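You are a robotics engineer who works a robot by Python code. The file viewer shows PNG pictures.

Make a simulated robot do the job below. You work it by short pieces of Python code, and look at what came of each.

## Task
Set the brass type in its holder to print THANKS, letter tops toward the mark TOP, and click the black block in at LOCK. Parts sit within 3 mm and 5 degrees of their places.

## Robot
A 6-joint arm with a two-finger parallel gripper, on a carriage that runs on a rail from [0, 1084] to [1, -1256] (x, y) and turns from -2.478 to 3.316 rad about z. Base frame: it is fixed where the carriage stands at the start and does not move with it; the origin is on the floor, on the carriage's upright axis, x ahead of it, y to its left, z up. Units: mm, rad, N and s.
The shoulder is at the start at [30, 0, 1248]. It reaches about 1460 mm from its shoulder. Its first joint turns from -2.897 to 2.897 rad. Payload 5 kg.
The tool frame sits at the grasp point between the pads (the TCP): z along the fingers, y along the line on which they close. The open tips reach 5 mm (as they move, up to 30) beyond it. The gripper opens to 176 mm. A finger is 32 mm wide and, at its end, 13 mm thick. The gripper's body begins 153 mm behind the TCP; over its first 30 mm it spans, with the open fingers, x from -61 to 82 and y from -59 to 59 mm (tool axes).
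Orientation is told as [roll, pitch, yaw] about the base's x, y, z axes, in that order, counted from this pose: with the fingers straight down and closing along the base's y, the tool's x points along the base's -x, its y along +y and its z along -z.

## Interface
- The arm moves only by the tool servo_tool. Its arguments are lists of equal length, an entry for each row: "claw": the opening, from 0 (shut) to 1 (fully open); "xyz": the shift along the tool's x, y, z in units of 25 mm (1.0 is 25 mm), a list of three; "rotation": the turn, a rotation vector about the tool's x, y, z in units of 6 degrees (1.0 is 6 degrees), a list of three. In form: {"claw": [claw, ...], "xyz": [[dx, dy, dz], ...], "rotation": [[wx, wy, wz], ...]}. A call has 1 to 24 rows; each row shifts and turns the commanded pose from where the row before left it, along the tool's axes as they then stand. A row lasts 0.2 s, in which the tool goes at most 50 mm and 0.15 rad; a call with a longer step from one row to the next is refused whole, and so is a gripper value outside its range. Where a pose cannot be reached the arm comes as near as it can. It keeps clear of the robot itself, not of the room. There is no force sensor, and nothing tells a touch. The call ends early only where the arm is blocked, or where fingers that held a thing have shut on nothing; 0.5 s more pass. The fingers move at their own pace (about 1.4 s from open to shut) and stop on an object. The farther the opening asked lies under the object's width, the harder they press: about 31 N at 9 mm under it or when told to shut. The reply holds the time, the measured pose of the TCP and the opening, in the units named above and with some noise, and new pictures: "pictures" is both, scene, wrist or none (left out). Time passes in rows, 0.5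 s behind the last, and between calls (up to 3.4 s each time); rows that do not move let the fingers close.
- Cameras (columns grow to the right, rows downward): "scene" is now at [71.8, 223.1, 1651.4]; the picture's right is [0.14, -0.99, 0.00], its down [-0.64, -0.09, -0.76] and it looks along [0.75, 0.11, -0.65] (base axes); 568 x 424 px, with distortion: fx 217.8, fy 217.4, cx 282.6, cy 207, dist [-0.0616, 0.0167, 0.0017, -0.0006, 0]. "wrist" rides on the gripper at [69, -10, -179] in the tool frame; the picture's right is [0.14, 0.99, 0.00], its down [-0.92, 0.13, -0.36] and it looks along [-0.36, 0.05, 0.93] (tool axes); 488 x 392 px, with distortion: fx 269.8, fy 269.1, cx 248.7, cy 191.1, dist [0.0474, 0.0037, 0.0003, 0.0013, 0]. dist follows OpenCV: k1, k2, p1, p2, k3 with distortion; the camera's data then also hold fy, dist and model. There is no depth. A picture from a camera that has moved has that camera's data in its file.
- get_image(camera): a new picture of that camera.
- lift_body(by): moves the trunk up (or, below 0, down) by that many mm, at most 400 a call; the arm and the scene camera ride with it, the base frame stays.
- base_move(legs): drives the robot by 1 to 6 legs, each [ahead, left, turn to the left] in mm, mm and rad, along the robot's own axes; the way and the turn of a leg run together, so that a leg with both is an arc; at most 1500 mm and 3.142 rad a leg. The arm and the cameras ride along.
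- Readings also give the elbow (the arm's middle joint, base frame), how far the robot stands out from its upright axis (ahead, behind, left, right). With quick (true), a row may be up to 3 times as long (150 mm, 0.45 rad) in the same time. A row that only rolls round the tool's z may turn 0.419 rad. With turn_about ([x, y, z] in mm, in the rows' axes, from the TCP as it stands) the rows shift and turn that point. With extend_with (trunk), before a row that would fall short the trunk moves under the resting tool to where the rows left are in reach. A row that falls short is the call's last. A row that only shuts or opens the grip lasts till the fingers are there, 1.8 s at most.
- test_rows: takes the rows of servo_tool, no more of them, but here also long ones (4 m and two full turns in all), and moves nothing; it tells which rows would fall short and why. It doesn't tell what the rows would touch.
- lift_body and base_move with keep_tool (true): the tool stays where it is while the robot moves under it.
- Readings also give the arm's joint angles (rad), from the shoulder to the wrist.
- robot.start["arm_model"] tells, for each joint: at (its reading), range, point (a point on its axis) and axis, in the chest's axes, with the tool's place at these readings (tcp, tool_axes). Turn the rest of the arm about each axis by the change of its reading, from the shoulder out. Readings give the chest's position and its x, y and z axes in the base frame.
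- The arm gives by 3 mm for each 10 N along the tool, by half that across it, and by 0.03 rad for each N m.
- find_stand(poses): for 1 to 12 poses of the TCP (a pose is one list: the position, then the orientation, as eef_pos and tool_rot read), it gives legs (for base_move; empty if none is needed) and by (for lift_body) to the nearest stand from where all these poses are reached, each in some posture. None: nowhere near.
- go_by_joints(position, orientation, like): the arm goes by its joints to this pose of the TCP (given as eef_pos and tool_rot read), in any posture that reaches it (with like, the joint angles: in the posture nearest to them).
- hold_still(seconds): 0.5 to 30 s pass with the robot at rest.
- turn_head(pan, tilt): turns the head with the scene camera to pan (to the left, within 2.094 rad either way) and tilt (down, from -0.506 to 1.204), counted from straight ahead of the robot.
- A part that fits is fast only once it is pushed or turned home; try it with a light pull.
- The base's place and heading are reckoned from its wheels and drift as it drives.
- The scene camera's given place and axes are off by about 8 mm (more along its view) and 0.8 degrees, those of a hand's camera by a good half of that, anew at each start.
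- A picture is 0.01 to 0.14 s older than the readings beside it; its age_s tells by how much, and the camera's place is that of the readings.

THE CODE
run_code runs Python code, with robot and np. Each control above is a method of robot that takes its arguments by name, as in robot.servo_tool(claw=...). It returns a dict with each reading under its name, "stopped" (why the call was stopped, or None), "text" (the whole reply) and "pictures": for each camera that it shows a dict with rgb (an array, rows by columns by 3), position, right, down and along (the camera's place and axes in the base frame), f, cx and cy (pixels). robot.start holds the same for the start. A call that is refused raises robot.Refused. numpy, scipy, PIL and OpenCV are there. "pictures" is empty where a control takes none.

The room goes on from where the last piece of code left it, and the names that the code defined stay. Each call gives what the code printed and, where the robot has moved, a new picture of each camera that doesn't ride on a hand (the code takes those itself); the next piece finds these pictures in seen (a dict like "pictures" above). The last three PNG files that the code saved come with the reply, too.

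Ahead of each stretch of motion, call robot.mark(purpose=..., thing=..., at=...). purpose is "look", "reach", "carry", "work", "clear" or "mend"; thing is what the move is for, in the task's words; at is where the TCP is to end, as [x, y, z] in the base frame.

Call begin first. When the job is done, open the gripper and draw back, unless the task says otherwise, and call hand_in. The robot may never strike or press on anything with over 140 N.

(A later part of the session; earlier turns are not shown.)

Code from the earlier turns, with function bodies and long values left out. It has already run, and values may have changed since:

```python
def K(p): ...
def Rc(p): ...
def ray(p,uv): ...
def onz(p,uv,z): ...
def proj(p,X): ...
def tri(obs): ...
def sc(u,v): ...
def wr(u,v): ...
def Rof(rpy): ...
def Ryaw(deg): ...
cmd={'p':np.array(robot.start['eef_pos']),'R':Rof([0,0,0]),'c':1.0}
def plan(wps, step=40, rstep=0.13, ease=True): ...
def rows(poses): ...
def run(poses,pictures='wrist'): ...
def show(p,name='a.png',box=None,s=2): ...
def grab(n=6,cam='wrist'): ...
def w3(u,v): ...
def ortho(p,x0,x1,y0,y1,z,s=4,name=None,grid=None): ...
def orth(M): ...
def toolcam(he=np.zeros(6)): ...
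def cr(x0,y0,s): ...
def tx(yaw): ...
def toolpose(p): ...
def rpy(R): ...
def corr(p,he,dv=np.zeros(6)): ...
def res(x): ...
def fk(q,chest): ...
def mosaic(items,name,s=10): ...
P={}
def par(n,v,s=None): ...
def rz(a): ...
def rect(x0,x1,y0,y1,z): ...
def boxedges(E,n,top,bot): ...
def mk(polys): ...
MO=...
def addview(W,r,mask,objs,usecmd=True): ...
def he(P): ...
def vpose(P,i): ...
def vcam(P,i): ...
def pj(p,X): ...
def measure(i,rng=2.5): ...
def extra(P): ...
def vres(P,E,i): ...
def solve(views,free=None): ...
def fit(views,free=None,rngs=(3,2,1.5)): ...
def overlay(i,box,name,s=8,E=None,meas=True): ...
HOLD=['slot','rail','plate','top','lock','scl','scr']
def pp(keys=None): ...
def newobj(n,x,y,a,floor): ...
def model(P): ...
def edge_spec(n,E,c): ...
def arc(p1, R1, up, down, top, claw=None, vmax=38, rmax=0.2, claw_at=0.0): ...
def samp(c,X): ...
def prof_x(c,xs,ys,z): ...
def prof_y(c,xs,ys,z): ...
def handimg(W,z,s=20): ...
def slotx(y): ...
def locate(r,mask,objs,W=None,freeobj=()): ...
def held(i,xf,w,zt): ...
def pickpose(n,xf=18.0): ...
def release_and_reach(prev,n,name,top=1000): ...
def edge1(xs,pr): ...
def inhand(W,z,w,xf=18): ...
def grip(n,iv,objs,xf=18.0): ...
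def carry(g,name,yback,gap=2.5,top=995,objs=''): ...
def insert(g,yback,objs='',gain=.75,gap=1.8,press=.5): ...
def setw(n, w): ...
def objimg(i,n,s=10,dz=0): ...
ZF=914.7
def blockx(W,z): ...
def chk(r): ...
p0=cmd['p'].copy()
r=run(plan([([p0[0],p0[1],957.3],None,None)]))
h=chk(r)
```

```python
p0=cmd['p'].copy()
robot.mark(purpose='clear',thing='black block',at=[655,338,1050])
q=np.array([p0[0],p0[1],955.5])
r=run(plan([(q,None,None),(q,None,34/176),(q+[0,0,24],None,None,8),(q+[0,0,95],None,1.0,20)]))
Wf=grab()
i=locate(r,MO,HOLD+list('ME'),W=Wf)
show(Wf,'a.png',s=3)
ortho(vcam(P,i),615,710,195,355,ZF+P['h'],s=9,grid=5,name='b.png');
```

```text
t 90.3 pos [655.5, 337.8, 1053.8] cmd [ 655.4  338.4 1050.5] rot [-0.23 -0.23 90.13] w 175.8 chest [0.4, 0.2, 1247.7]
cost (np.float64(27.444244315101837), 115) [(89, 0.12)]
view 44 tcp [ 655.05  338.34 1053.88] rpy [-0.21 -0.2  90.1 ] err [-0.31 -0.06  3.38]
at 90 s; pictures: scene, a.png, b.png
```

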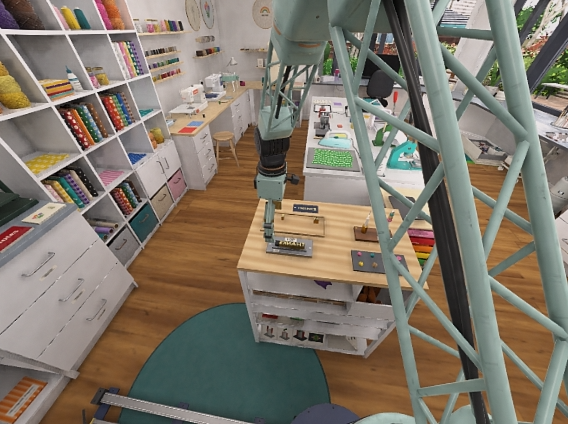

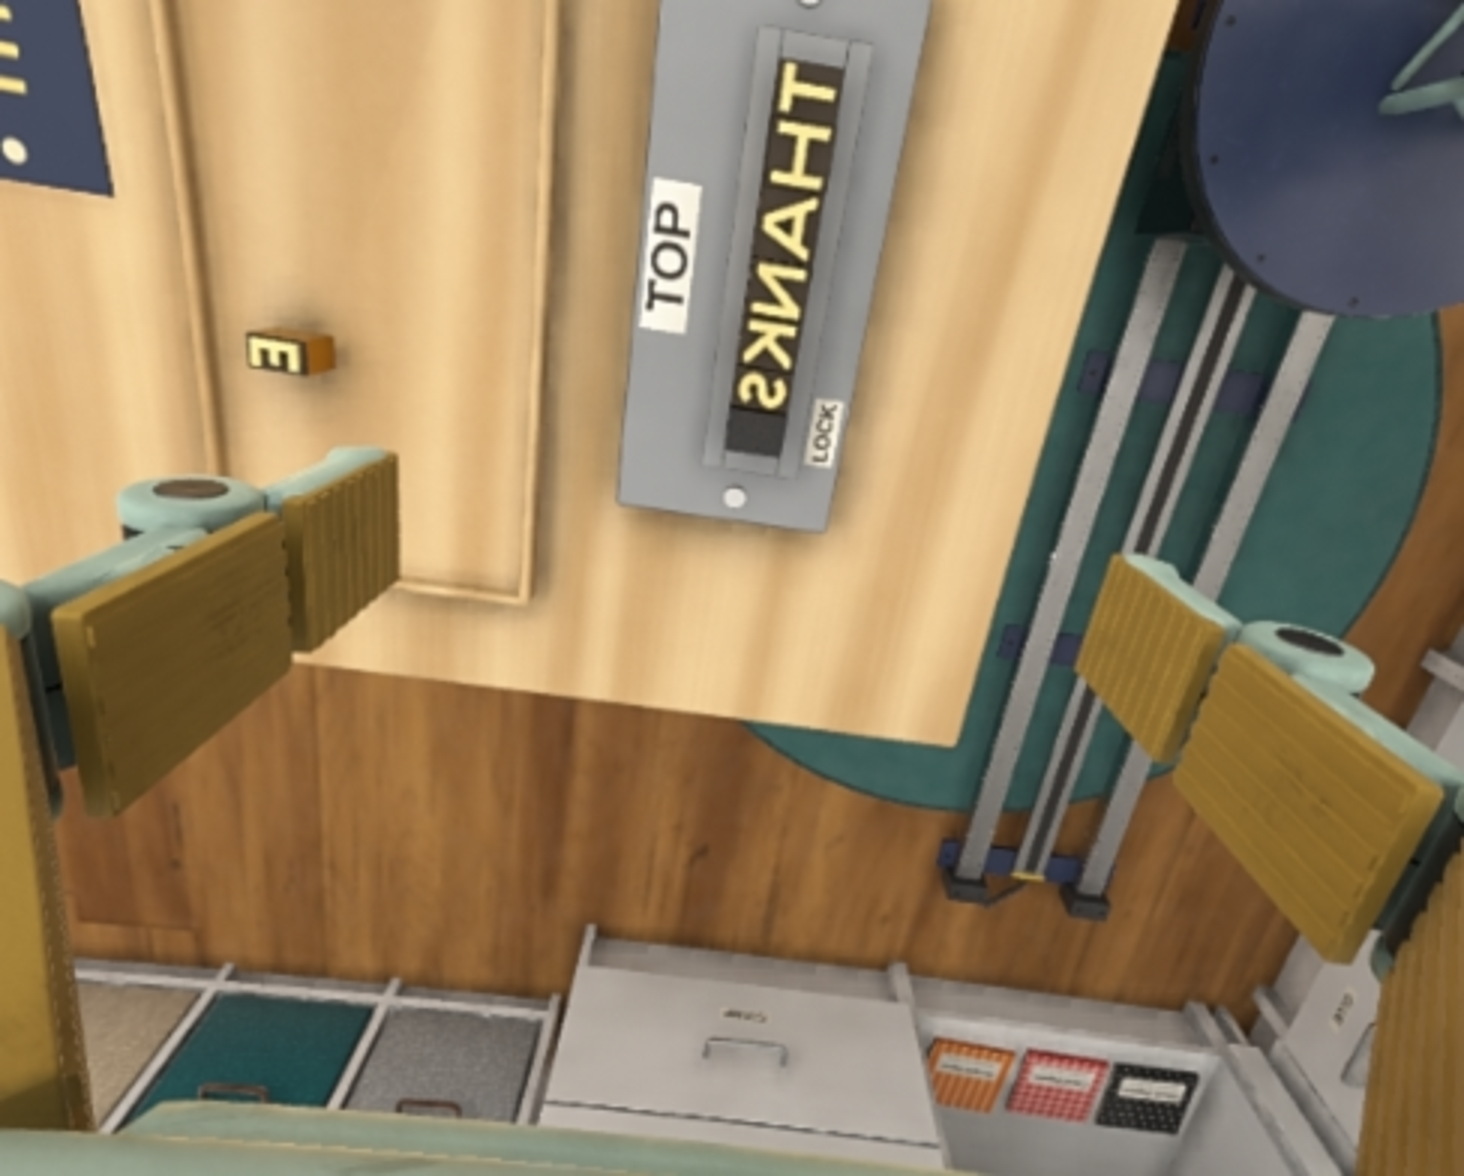

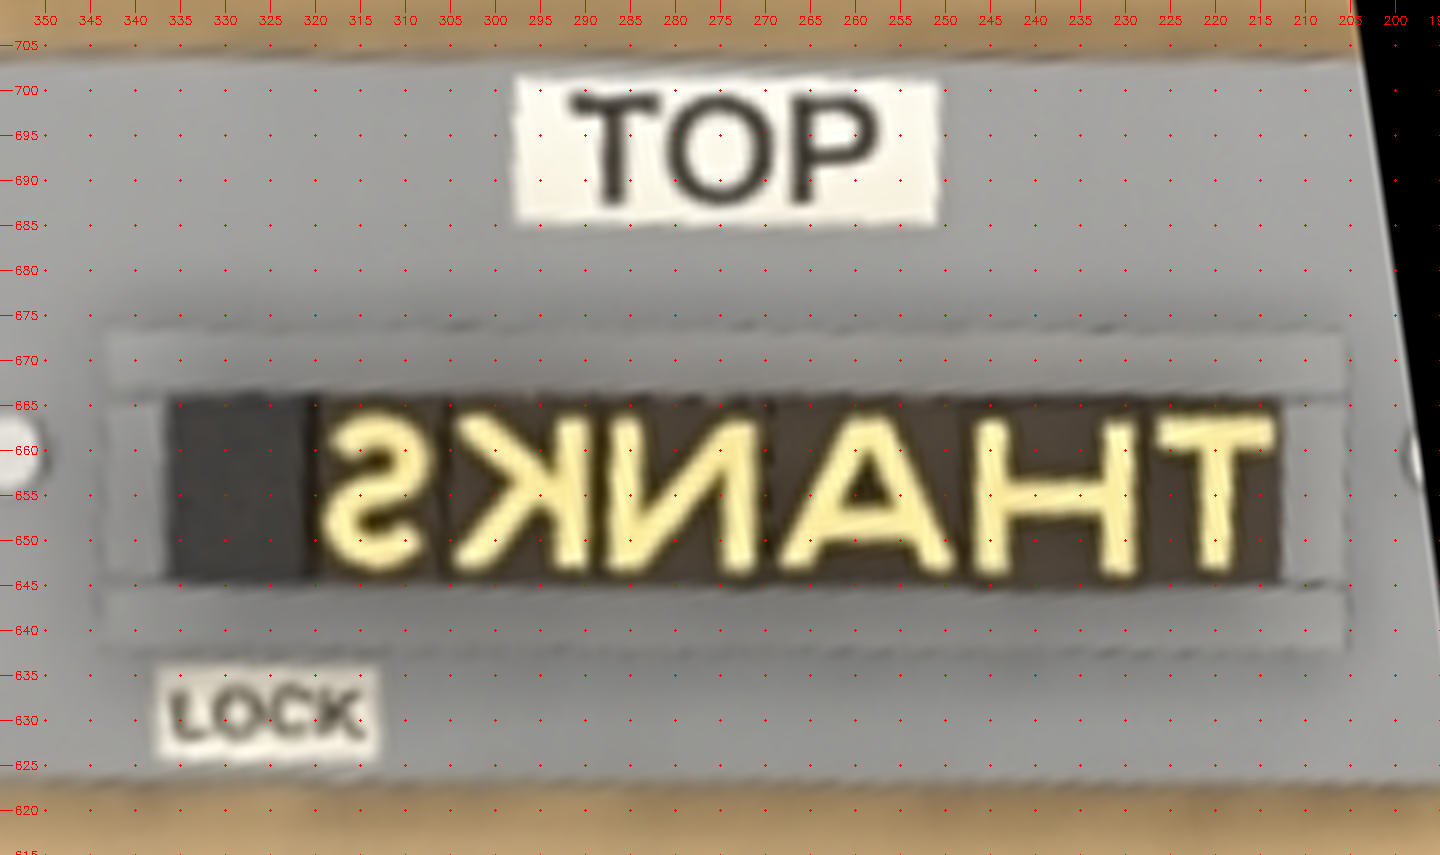

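Request:
hand_in()

```text
Handed in.
```

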